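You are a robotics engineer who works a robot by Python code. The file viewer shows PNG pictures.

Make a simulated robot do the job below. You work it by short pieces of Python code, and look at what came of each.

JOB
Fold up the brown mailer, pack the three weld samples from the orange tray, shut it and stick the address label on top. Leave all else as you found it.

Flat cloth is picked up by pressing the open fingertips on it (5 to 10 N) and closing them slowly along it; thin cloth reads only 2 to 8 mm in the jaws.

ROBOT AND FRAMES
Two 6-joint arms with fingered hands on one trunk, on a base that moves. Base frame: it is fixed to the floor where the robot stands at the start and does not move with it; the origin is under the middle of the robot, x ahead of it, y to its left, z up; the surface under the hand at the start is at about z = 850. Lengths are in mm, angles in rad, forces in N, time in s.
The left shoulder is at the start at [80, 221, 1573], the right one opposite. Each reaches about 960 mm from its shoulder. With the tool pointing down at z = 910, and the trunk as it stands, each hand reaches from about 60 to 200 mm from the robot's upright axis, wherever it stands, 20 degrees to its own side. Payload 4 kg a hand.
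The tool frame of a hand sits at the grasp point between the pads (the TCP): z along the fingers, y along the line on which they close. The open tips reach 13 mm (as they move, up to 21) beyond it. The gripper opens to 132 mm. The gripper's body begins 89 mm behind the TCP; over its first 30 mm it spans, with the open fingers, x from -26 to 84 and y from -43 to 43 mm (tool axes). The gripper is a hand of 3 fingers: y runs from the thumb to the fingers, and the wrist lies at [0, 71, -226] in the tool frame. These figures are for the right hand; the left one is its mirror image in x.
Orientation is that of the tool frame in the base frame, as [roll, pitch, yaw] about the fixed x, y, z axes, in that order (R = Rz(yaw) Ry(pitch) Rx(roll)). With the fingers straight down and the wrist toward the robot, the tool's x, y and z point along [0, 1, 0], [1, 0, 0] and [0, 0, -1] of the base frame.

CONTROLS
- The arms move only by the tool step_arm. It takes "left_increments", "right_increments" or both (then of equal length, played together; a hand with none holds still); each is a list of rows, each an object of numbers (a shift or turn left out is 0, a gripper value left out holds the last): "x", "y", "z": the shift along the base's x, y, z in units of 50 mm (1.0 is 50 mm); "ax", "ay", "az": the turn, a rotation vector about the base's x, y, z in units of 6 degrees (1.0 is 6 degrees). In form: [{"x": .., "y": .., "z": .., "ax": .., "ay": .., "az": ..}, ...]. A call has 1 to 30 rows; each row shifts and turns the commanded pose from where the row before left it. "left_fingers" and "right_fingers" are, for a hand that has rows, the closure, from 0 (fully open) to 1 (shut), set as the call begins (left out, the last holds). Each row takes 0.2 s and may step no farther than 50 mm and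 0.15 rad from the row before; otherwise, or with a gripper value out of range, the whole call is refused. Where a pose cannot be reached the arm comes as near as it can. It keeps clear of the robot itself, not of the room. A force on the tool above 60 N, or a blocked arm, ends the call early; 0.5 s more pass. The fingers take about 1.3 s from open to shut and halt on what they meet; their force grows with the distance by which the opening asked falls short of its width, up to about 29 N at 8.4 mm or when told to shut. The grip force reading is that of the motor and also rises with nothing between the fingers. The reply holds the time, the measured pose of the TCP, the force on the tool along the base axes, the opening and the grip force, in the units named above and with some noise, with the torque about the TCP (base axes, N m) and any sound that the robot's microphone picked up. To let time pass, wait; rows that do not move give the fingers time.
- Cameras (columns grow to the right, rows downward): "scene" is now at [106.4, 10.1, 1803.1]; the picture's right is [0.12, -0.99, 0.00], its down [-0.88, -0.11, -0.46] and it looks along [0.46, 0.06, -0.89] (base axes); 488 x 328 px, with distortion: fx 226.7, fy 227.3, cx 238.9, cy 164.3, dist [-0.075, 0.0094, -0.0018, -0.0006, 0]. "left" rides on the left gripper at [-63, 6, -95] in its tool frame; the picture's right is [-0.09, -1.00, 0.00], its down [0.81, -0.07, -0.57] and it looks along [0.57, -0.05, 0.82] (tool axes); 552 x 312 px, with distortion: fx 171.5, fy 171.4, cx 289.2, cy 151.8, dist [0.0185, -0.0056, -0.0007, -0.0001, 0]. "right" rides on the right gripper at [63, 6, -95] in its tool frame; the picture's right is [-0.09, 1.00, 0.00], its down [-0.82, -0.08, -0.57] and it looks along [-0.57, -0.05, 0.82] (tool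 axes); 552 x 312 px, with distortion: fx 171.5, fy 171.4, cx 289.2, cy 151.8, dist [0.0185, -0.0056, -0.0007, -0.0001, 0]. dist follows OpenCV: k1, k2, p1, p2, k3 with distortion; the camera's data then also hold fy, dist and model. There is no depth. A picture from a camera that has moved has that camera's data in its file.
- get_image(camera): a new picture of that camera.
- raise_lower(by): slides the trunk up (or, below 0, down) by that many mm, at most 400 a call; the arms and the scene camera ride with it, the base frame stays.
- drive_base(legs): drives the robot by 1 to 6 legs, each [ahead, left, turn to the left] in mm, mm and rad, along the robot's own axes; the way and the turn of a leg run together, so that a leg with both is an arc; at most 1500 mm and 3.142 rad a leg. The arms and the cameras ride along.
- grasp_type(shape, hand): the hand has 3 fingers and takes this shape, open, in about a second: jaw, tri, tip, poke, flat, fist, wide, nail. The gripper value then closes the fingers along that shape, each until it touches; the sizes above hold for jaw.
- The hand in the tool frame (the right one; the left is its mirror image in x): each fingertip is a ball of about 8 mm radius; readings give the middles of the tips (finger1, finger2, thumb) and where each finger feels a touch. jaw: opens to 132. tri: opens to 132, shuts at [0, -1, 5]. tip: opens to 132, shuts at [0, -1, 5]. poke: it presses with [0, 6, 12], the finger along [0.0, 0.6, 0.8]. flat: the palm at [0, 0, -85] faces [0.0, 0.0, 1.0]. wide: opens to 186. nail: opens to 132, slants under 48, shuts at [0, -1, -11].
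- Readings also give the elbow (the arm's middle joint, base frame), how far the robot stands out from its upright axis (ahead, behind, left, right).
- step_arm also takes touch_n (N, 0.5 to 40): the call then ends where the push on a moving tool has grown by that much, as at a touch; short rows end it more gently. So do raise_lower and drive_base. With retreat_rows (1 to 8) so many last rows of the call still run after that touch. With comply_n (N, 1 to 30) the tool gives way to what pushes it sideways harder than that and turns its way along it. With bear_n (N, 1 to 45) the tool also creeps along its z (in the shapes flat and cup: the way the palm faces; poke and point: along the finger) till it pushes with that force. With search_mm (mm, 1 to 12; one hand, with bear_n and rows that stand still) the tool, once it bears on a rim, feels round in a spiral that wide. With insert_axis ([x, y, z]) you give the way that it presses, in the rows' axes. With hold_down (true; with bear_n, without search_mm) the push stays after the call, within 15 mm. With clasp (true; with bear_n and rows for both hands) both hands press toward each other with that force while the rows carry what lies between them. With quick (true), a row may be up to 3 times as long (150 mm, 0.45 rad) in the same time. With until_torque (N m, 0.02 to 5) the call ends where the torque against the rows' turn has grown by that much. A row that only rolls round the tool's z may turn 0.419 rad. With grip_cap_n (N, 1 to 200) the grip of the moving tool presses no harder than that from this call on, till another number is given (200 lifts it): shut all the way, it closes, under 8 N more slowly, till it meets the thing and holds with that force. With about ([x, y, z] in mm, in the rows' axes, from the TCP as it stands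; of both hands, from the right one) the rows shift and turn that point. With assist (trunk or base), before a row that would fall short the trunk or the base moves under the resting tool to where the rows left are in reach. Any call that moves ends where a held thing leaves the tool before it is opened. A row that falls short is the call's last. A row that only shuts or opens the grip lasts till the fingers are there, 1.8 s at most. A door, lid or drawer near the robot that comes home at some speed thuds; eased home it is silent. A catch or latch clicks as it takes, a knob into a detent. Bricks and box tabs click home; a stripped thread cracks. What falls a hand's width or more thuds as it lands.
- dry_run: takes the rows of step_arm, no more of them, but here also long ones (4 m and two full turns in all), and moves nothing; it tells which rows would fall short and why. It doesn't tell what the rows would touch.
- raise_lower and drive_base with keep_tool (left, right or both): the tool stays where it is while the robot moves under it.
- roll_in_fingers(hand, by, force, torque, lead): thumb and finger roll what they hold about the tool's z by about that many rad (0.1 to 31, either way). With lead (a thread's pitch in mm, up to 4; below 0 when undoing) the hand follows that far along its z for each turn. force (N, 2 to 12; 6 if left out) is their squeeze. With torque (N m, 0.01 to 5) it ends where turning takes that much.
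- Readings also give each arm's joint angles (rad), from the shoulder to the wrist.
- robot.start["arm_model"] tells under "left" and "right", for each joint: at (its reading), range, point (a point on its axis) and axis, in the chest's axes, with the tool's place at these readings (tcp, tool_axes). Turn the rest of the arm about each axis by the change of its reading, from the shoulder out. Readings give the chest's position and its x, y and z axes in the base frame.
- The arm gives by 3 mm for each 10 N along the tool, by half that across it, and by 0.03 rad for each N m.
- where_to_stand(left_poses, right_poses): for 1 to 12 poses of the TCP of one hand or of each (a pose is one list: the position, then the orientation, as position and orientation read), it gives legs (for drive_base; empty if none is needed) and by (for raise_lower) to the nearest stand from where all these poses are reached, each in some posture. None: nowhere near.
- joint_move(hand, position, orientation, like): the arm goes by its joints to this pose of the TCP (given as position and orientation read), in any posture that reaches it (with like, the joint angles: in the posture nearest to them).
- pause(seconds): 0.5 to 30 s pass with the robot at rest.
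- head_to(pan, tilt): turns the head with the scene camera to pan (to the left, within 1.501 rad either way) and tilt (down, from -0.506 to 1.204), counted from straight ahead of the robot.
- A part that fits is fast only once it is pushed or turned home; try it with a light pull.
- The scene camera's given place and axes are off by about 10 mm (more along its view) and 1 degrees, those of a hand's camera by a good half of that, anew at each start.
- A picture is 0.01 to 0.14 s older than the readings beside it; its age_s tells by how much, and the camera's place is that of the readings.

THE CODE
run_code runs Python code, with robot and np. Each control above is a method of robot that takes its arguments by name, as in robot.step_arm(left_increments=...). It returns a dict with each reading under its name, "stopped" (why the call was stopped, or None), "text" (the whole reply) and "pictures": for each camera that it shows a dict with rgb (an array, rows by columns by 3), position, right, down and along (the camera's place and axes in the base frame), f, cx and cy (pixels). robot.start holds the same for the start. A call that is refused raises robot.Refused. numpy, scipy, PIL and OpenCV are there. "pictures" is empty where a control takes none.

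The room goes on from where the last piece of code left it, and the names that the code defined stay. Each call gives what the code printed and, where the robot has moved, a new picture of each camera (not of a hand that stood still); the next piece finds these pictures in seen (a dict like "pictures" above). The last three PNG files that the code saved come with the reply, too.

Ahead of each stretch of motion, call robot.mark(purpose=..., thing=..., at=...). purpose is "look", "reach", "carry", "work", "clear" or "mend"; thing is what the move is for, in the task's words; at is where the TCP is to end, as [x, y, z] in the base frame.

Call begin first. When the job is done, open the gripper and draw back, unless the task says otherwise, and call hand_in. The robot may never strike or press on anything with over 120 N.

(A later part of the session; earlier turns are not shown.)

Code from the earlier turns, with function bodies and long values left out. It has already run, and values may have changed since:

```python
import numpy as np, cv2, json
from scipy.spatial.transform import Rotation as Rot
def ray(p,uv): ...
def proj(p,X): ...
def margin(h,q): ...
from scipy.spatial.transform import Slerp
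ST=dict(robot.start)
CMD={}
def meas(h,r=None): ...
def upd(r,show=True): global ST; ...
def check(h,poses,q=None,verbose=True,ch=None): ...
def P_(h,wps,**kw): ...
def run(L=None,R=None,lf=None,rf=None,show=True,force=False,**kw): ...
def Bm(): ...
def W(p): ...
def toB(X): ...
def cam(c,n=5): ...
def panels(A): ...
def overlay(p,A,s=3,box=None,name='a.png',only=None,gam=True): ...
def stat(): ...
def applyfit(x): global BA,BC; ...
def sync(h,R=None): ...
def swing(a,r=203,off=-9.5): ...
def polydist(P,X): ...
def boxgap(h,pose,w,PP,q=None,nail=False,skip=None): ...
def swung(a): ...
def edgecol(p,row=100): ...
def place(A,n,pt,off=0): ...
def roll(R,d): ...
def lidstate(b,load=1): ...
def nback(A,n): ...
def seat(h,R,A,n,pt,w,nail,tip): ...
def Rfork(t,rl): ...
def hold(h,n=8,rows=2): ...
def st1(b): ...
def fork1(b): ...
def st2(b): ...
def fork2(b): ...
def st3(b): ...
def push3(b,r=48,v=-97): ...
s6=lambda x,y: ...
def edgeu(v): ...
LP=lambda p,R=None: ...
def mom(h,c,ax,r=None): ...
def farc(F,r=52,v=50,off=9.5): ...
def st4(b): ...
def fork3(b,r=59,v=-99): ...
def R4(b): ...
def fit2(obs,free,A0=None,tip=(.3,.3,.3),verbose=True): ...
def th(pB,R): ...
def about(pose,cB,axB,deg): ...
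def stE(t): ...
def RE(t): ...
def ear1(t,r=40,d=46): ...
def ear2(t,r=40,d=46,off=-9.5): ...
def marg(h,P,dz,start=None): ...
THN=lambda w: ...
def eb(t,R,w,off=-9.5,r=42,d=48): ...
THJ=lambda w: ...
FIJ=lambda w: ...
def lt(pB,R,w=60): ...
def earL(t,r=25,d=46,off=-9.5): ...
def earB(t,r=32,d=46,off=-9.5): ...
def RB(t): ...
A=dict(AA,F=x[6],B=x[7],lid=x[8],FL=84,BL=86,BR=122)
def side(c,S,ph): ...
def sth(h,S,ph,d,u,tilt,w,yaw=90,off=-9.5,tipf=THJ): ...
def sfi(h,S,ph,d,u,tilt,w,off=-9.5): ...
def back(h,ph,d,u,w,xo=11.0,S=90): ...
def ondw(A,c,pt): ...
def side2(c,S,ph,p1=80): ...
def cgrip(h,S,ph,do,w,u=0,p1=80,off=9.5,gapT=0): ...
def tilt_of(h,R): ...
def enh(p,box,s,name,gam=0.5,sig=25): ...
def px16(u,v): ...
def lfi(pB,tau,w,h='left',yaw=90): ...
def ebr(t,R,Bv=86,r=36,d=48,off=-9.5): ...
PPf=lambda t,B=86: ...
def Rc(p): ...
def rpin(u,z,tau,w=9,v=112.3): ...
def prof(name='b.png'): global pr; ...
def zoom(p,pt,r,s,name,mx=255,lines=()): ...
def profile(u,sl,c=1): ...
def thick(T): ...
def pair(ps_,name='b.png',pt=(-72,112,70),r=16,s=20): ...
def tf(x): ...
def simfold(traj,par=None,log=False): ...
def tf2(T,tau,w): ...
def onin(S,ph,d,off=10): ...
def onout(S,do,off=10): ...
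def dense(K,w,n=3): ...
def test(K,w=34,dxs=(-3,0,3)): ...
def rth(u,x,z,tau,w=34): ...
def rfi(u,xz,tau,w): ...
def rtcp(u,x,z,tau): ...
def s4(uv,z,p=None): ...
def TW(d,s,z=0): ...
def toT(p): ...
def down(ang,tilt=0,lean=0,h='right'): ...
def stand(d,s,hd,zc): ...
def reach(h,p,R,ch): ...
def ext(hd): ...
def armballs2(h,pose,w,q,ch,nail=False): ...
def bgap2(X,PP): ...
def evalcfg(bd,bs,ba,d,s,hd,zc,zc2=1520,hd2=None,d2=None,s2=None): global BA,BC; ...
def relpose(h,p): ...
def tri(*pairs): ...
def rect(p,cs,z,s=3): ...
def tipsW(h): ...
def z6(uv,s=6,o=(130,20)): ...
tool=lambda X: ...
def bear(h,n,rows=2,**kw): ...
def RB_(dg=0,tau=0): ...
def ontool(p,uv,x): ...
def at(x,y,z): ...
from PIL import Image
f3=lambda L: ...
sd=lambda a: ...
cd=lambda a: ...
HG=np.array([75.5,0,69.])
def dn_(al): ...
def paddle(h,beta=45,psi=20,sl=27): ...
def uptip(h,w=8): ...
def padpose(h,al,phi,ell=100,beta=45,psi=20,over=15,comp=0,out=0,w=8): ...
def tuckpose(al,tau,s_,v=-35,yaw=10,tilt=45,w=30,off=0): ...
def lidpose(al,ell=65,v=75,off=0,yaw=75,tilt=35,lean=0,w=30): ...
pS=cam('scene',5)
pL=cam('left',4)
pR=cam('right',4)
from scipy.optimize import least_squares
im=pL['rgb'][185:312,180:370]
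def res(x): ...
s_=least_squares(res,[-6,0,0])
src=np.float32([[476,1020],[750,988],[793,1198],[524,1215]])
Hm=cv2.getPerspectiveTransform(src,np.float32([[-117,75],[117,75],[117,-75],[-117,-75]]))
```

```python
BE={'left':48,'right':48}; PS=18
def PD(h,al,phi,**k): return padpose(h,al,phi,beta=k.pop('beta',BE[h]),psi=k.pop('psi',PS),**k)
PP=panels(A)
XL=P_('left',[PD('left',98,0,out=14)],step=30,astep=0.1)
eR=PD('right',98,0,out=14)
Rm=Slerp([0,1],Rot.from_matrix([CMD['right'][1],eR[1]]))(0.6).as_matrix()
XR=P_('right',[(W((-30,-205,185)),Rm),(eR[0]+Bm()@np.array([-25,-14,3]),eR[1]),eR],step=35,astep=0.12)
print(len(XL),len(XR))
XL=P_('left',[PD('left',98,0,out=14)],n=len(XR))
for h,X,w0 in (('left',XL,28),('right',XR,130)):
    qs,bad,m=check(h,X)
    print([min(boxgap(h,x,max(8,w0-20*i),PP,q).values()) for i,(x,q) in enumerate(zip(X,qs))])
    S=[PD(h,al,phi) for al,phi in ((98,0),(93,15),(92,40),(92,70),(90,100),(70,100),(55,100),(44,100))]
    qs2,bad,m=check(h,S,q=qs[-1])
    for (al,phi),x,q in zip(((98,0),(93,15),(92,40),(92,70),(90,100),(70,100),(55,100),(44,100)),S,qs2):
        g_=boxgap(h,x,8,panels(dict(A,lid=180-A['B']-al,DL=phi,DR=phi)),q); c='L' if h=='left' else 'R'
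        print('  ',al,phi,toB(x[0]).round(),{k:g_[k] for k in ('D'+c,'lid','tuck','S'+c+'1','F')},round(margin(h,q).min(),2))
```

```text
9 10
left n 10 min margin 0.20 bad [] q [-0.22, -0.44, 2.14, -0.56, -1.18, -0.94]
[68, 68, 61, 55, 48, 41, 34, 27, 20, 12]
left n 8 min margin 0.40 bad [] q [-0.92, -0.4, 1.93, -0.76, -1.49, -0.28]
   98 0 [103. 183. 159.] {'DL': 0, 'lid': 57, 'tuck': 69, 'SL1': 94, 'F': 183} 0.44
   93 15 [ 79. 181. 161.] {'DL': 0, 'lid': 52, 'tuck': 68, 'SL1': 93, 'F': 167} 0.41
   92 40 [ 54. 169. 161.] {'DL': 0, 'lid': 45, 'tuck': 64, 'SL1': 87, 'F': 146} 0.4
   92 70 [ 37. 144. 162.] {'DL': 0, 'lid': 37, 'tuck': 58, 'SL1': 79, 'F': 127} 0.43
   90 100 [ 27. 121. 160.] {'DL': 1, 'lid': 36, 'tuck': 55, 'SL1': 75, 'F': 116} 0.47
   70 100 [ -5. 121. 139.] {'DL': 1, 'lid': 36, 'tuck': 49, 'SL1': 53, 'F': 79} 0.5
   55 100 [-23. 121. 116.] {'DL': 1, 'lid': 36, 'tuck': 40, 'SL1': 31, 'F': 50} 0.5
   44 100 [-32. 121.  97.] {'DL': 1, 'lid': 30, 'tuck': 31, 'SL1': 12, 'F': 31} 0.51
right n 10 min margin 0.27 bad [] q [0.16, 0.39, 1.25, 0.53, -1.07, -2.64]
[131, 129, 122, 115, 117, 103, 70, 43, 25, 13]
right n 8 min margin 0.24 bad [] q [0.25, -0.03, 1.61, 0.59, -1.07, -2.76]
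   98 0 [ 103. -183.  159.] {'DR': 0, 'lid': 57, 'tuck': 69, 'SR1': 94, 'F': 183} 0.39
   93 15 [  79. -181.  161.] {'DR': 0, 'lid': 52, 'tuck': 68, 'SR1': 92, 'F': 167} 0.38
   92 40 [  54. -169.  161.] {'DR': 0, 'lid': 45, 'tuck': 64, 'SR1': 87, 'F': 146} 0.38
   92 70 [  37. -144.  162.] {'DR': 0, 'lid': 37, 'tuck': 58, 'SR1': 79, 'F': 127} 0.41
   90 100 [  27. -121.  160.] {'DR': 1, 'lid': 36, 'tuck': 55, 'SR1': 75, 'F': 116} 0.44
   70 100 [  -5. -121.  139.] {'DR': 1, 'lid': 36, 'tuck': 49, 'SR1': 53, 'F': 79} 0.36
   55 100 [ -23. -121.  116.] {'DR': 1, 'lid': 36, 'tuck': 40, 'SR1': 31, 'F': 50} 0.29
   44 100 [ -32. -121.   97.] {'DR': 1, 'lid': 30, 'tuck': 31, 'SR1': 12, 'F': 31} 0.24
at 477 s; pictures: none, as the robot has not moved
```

```python
robot.mark(purpose='reach',thing='dust flaps of the mailer',at=XR[-1][0].round().tolist())
r=run(L=XL+[XL[-1]],R=XR+[XR[-1]],lf=1-8/132,rf=1-8/132,grip_cap_n=200)
for h in ('left','right'): print(h,toB(tipsW(h)).round(1).tolist())
pL=cam('left',3); overlay(pL,A,s=3,name='l.png'); pR=cam('right',3); overlay(pR,A,s=3,name='r.png')
pS=cam('scene',4); overlay(pS,None,s=8,box=(130,120,310,260),name='s.png')
```

```text
t=480.0 stop=None
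 l p=[450.8, 388.3, 1010.1] F=[-0.1, 0.2, -0.5] T=[-0.03, -0.03, 0.01] w=9.4 g=0.2
 r p=[807.9, 222.4, 1010.1] F=[-0.2, -0.3, -0.4] T=[0.0, -0.03, -0.05] w=7.5 g=0.1
  left joints allow a turn about the tool's z of: [2.094, -3.142]
  right joints allow a turn about the tool's z of: [2.094, -0.175]
   left off [ 0.5 -0.   0.9] rot [-0.2 -0.2 -0.2]
   right off [ 0.2 -1.1  0.9] rot [0.2 0.  0. ]
left [[90.3, 186.4, 152.6], [106.8, 182.1, 169.3], [112.2, 203.7, 152.6]]
right [[89.1, -187.6, 152.0], [104.9, -181.0, 168.1], [110.4, -204.7, 153.1]]
at 480 s; pictures: scene, right, left, l.png, r.png, s.png
```

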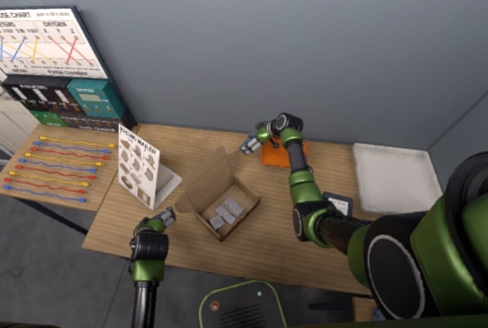

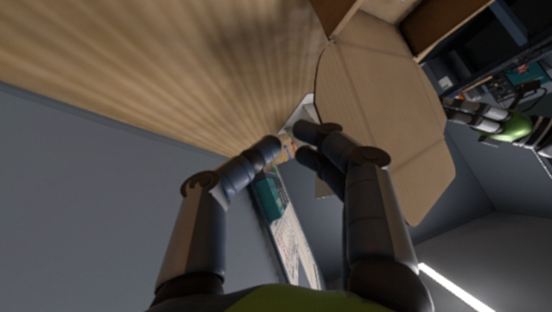

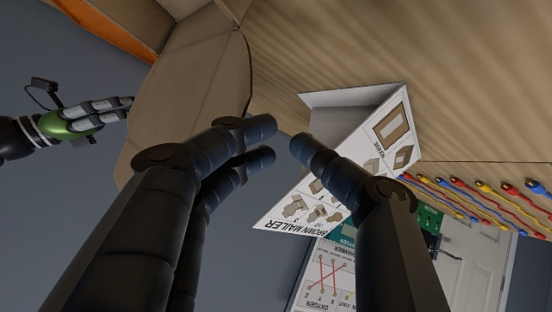

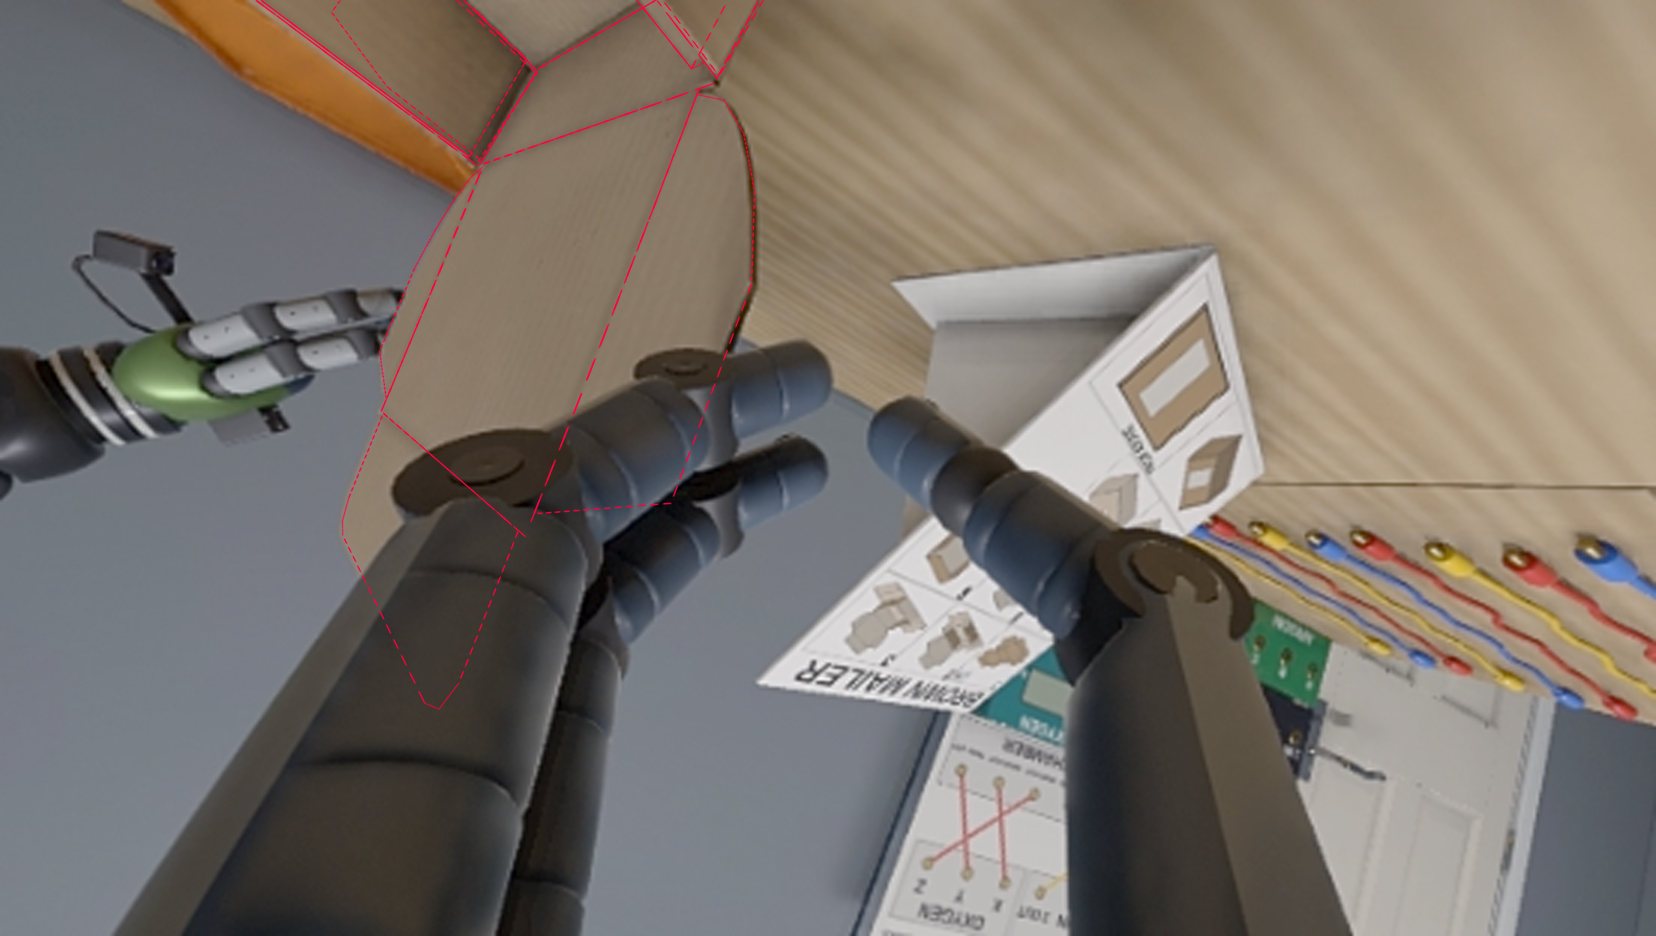

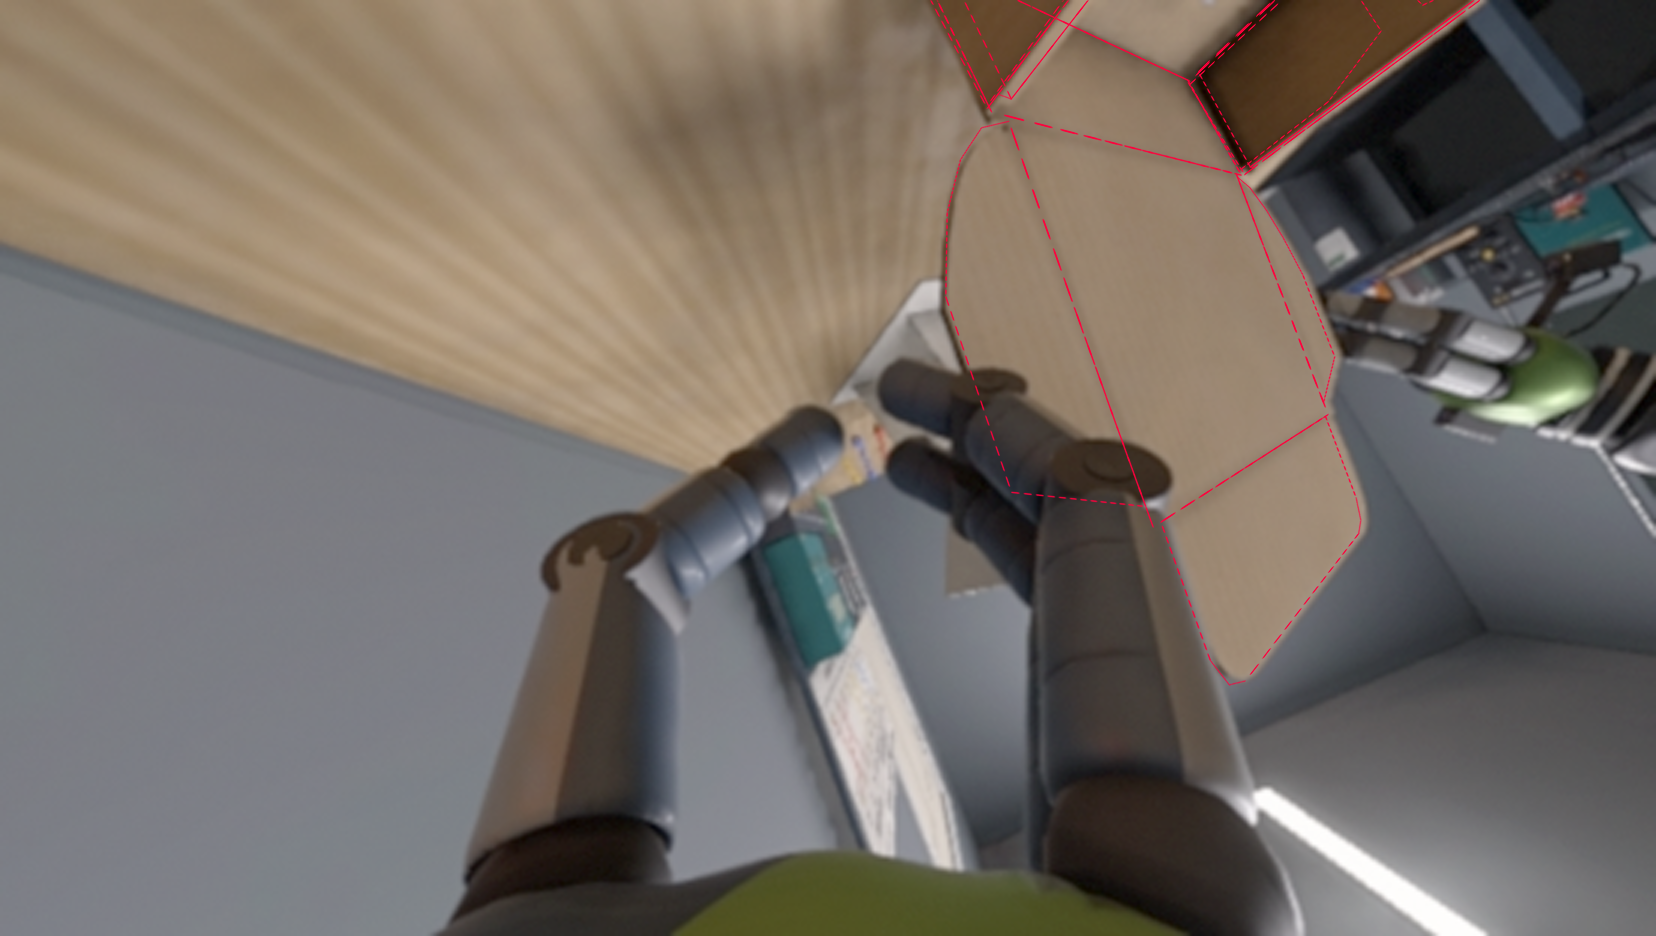

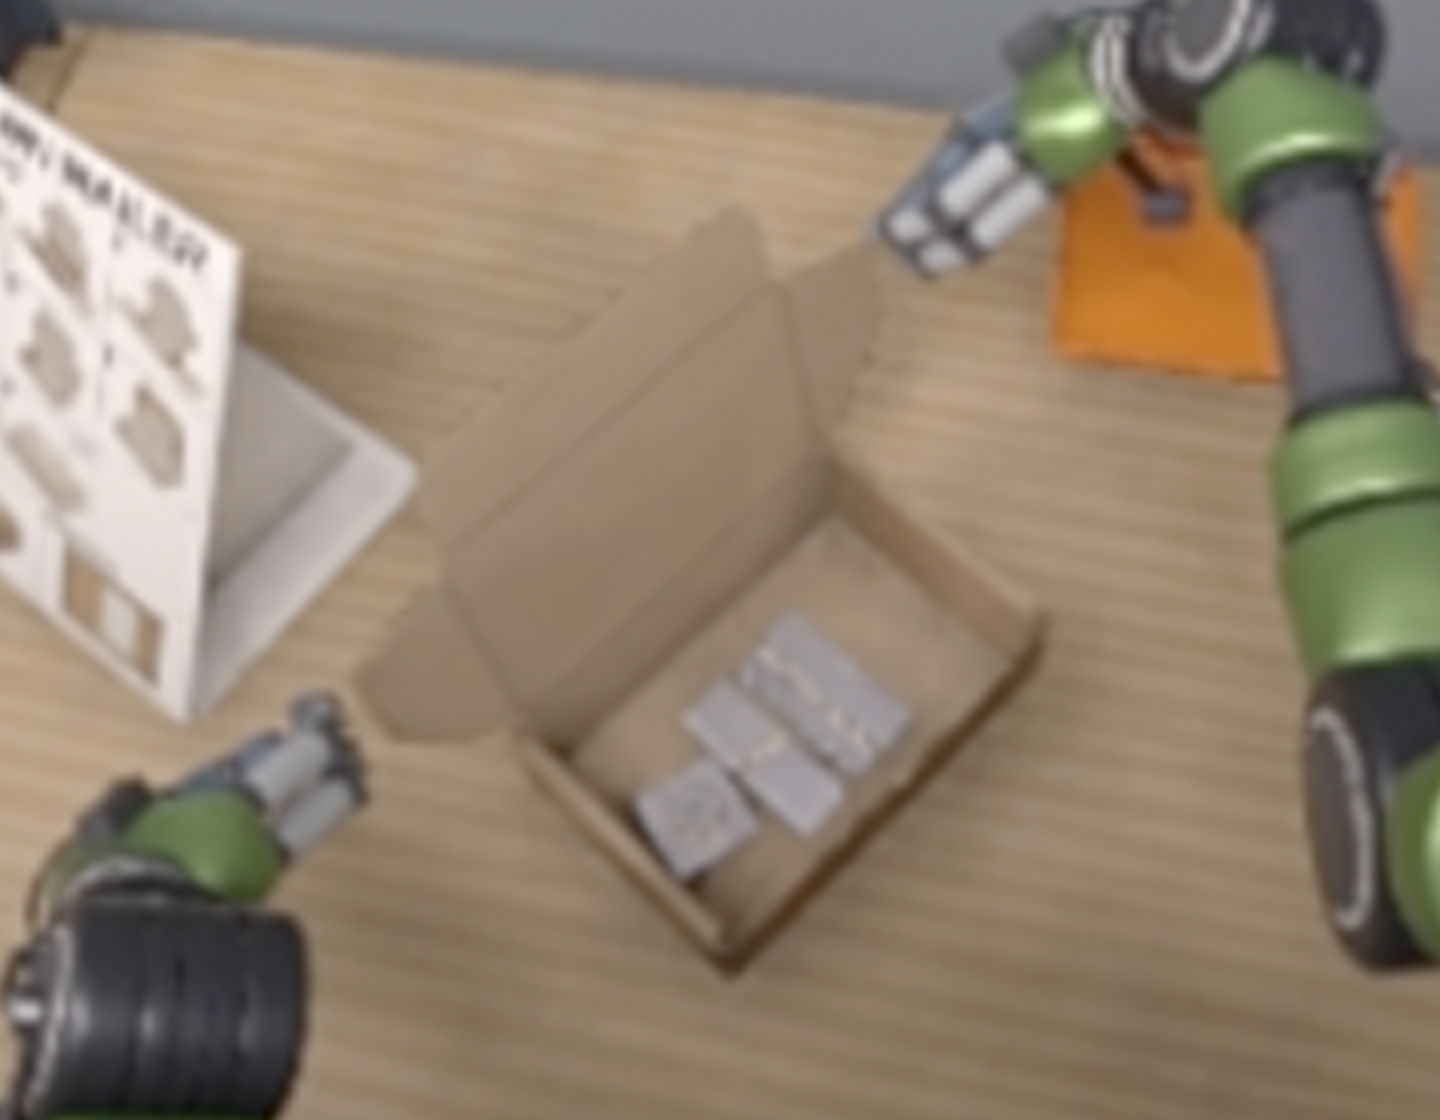

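```python
def ontool(p,h,px,x):
    pT_,RT_=meas(h); o=(np.array(p['position'])-pT_)@RT_; v=ray(p,f3([px]))[0]@RT_; return o+v*(x-o[0])/v[0]
for nm,px,x in (('tip',(793,378),-12),('DIP',(685,365),-21),('PIP',(487,465),-23)): print(nm,ontool(pL,'left',px,x).round(1))
for nm,px,x in (('tip',(905,385),12),('DIP',(990,381),21),('PIP',(1110,465),23)): print(nm,ontool(pR,'right',px,x).round(1))
print(ST['left_fingertips'],ST['right_fingertips'])
```

```text
tip [-12.   11.7   8.9]
DIP [-21.   28.9  -7.3]
PIP [-23.   41.6 -41.9]
tip [12.  13.6  6.3]
DIP [ 21.   30.4 -11.6]
PIP [ 23.   42.1 -43.8]
[[-11.8, 12.0, 5.8], [12.1, 11.6, 4.5], [-0.2, -13.4, 4.3]] [[12.2, 11.8, 6.0], [-11.2, 13.3, 6.2], [0.4, -12.7, 3.9]]
at 480 s; pictures: none, as the robot has not moved
```

```python
def PD(h,al,phi,ell=103,over=9,comp=0,beta=48,psi=18):
    s=1 if h=='left' else -1; d,n=dn_(al); ev=np.array([0,s,0.]); cr=HG+ell*d+104.5*ev
    t=cd(phi)*ev+sd(phi)*n; on=sd(phi)*ev-cd(phi)*n
    if phi<=90-psi: c=cr+59*t+over*np.array([cd(psi),-s*sd(psi),0])+(9.5+1.5*sd(phi))*np.array([sd(psi),s*cd(psi),0])
    else: c=cr+(59-over)*t+11*on
    R=paddle(h,beta,psi); return (W(c-comp*ev)-R@np.array([12*s,29.5,-10]),R)
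seq=[(98,0,-4),(98,0,-1.5),(97,0,0.5),(95,4,1.5),(93.5,10,2.2),(92.5,18,2.5),(92,27,2.5),(92,36,2.5),(92,45,2.5),(92,45,2.5)]
XL=[PD('left',a,p,comp=c) for a,p,c in seq]; XR=[PD('right',a,p,comp=c) for a,p,c in seq]
print([toB(x[0]).round().tolist() for x in XL], toB(CMD['left'][0]))
XL=P_('left',[XL[0]],n=2)+XL[1:]; XR=P_('right',[XR[0]],n=2)+XR[1:]
robot.mark(purpose='work',thing='dust flaps of the mailer',at=PD('right',92,100)[0].round().tolist())
r=run(L=XL,R=XR); stat()
A2=dict(A,lid=180-A['B']-92,DL=45,DR=45)
pL=cam('left',3); overlay(pL,A2,s=3,name='l.png'); pR=cam('right',3); overlay(pR,A2,s=3,name='r.png')
pS=cam('scene',4); overlay(pS,A2,s=8,box=(130,120,310,260),name='s.png')
```

```text
[[114.0, 193.0, 146.0], [114.0, 190.0, 146.0], [112.0, 188.0, 147.0], [104.0, 187.0, 147.0], [96.0, 186.0, 148.0], [86.0, 184.0, 148.0], [76.0, 180.0, 148.0], [69.0, 176.0, 149.0], [62.0, 170.0, 149.0], [62.0, 170.0, 149.0]] [102.8 196.8 159.3]
t=482.9 stop=None
 l p=[454.5, 339.1, 999.2] F=[-1.8, 2.0, -0.8] T=[-0.05, -0.03, -0.04] w=8.6 g=0.1
 r p=[769.0, 197.3, 1000.9] F=[2.0, -1.5, -0.5] T=[0.0, 0.02, 0.02] w=8.5 g=0.1
  left_touch: [None, [10.6, 39.8, -11.0], None]
  right_touch: [None, [-11.2, 42.3, -12.7], None]
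  left joints allow a turn about the tool's z of: [1.396, -4.363]
  right joints allow a turn about the tool's z of: [1.745, -0.175]
   left off [-3.1 -0.6  0.5] rot [-0.1 -0.1 -0.1]
   right off [ 3.  -0.2  2.2] rot [0.2 0.  0. ]
left tips [[47.2, 162.5, 141.6], [62.8, 155.4, 157.7], [69.1, 179.8, 141.8]] F_B [ 1.1  2.5 -0.8] touch [None, [40.1, 146.8, 177.2], None]
right tips [[50.0, -162.8, 142.8], [64.4, -154.0, 160.0], [71.3, -179.9, 143.9]] F_B [-0.5 -2.4 -0.5] touch [None, [41.3, -146.1, 181.2], None]
at 483 s; pictures: scene, right, left, l.png, r.png, s.png
```

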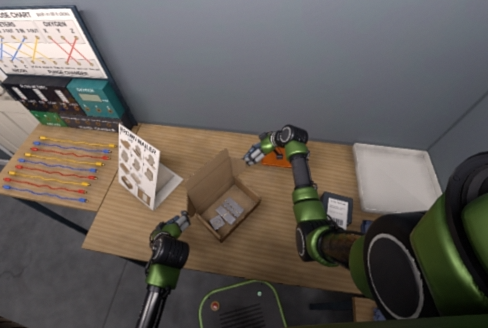

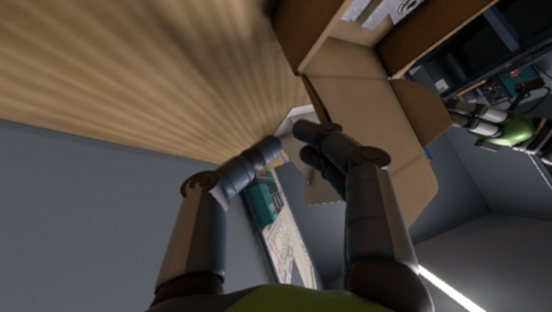

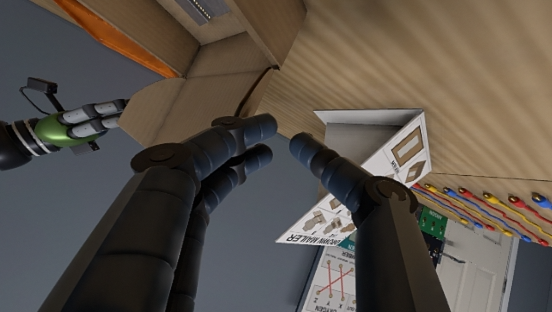

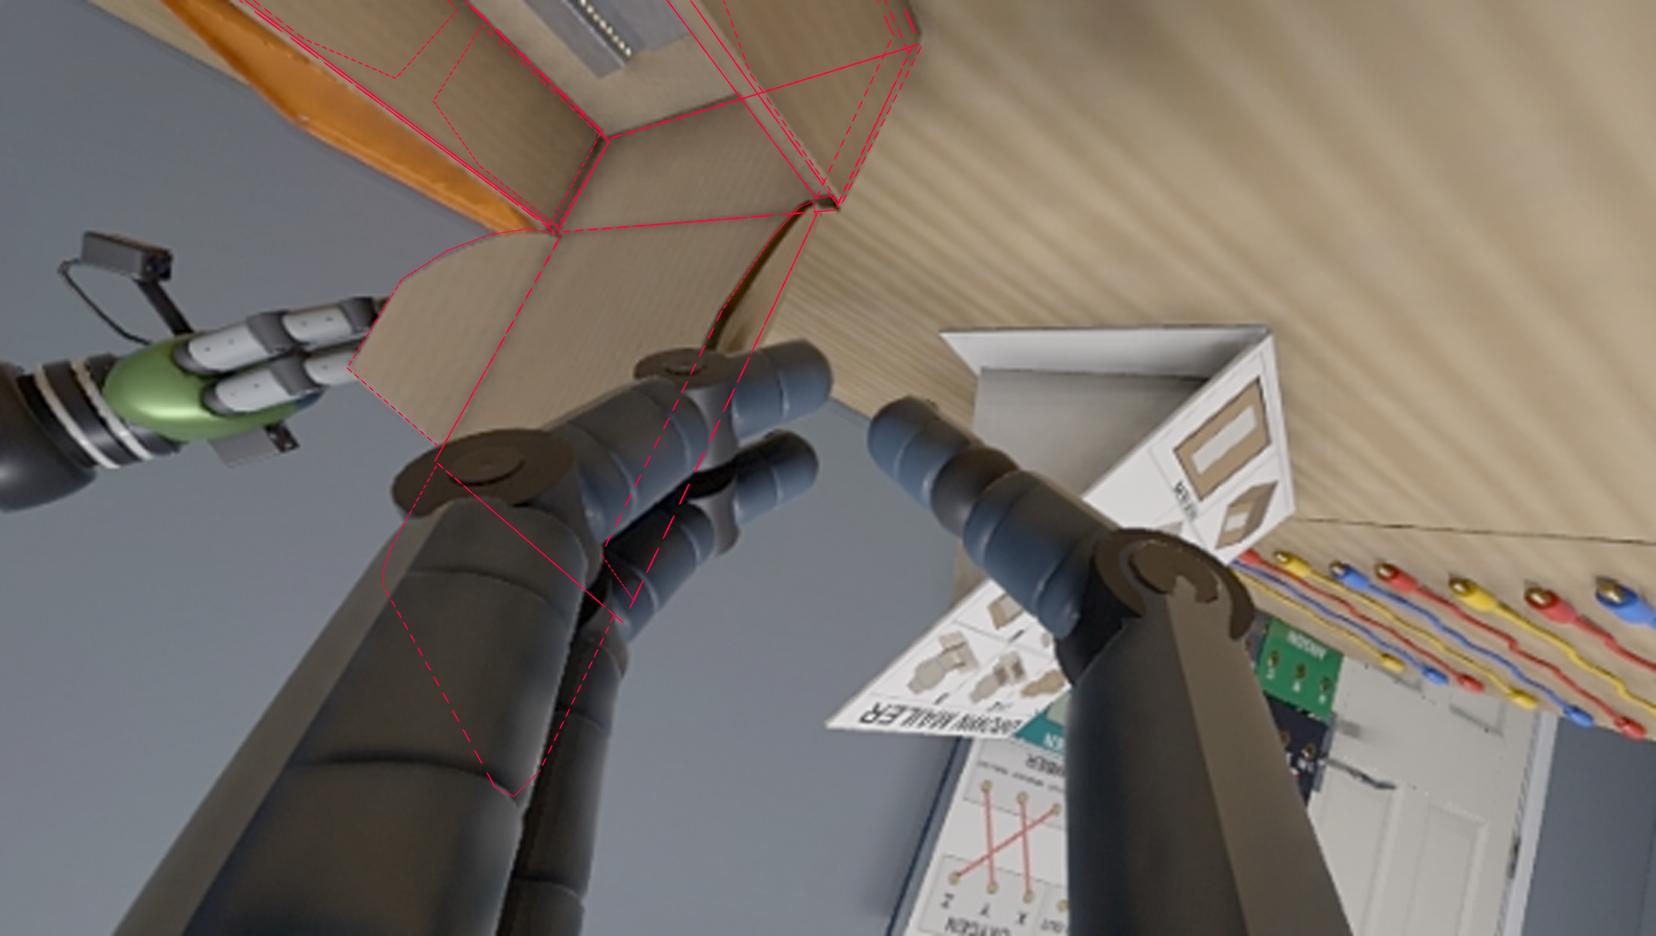

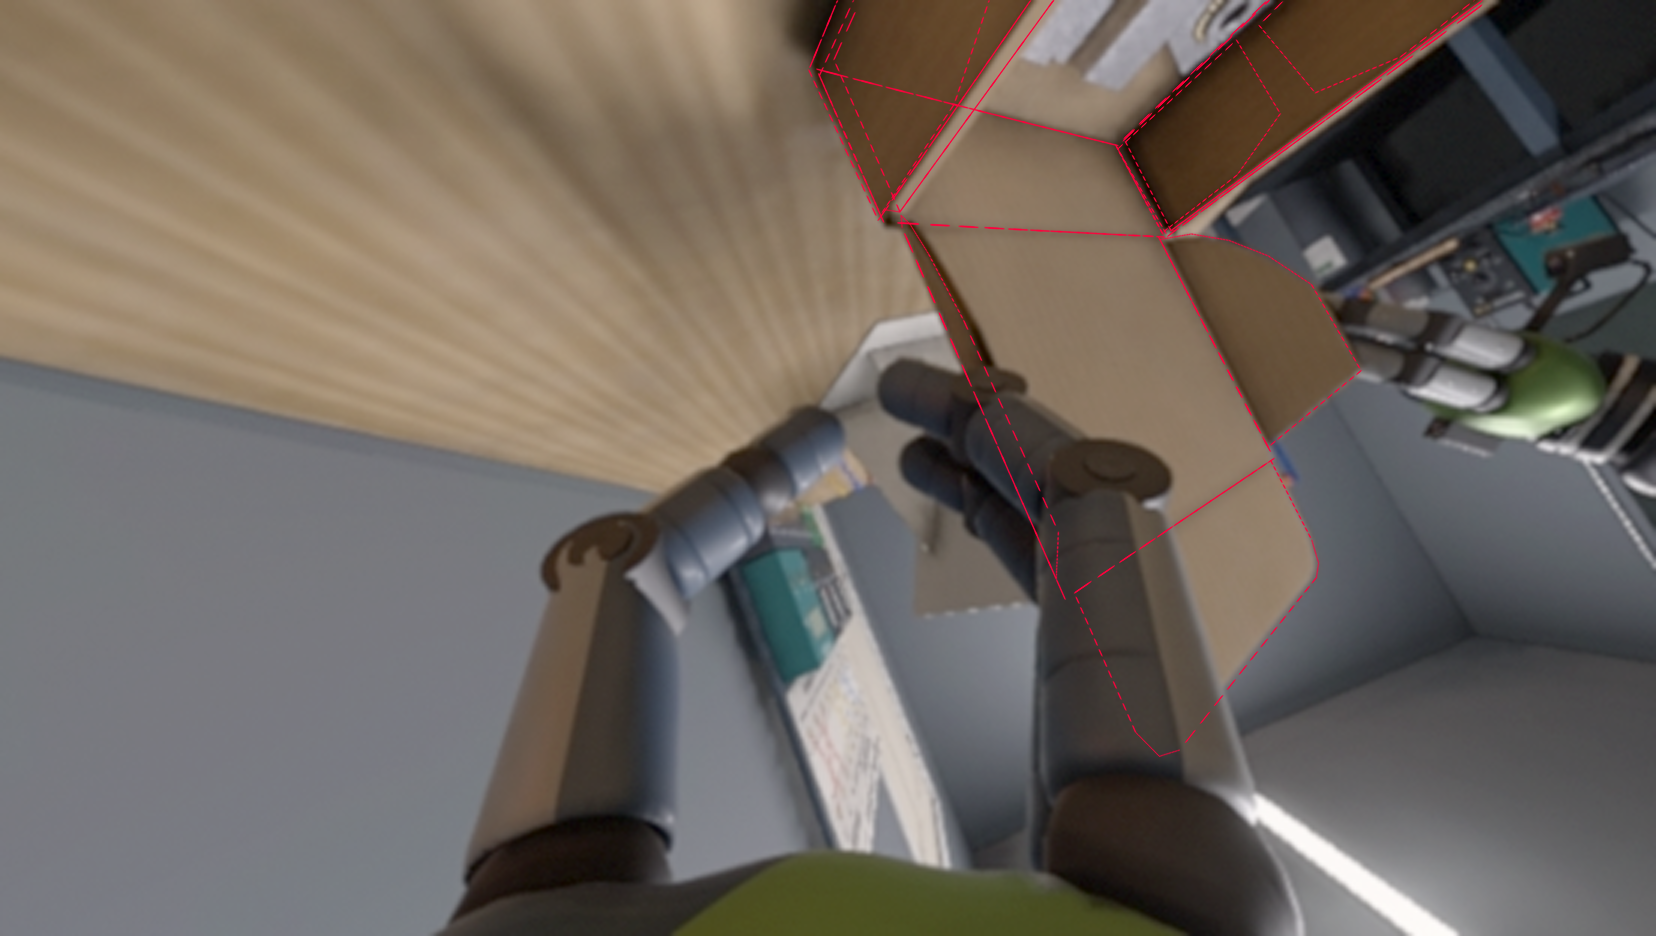

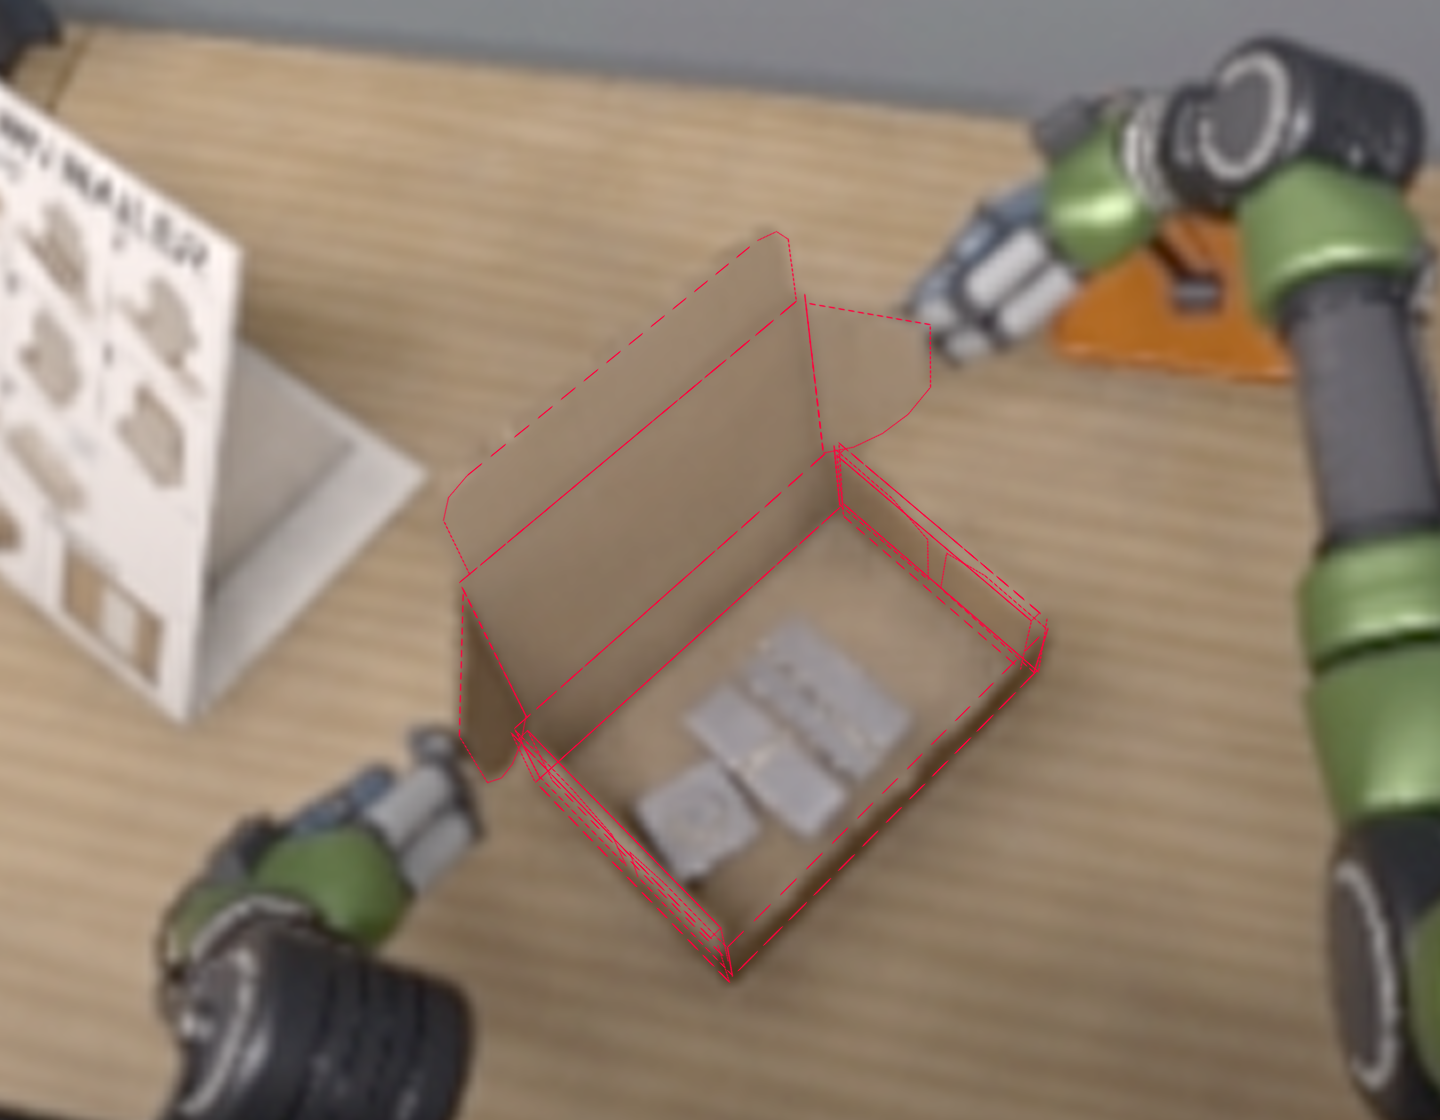

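```python
seq=[(92,54,2.5),(92,63,2.5),(92,72,2.5),(91.5,82,2.5),(91,91,2.5),(90,99,2.5),(90,99,2.5)]
XL=[PD('left',a,p,comp=c,over=7) for a,p,c in seq]; XR=[PD('right',a,p,comp=c,over=7) for a,p,c in seq]
r=run(L=XL,R=XR); stat()
A2=dict(A,lid=180-A['B']-90,DL=99,DR=99)
pL=cam('left',3); overlay(pL,A2,s=3,name='l.png'); pR=cam('right',3); overlay(pR,A2,s=3,name='r.png')
pS=cam('scene',4); overlay(pS,A2,s=8,box=(130,120,310,260),name='s.png')
```

```text
t=484.8 stop=None
 l p=[486.8, 295.6, 996.6] F=[-1.8, 0.5, 1.4] T=[-0.01, -0.07, 0.0] w=8.6 g=0.0
 r p=[714.6, 192.5, 996.6] F=[1.4, -0.1, -0.5] T=[0.02, 0.05, 0.03] w=7.7 g=0.0
  left_touch: [None, [16.7, 16.3, 10.0], None]
  right_touch: [None, [-13.7, 33.6, -4.2], None]
  left joints allow a turn about the tool's z of: [1.745, -4.014]
  right joints allow a turn about the tool's z of: [1.571, -0.175]
   left off [-1.6 -0.4 -0.7] rot [-0.1 -0.1 -0.1]
   right off [ 1.8 -0.  -0.7] rot [0.2 0.  0. ]
left tips [[21.2, 114.9, 139.0], [39.0, 111.1, 154.5], [43.1, 132.3, 139.2]] F_B [-0.3  1.8  1.4] touch [None, [40.7, 102.5, 156.8], None]
right tips [[22.9, -115.4, 138.5], [40.6, -110.9, 155.5], [44.2, -132.5, 139.6]] F_B [ 0.5 -1.3 -0.5] touch [None, [24.5, -99.4, 170.0], None]
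at 485 s; pictures: scene, right, left, l.png, r.png, s.png
```

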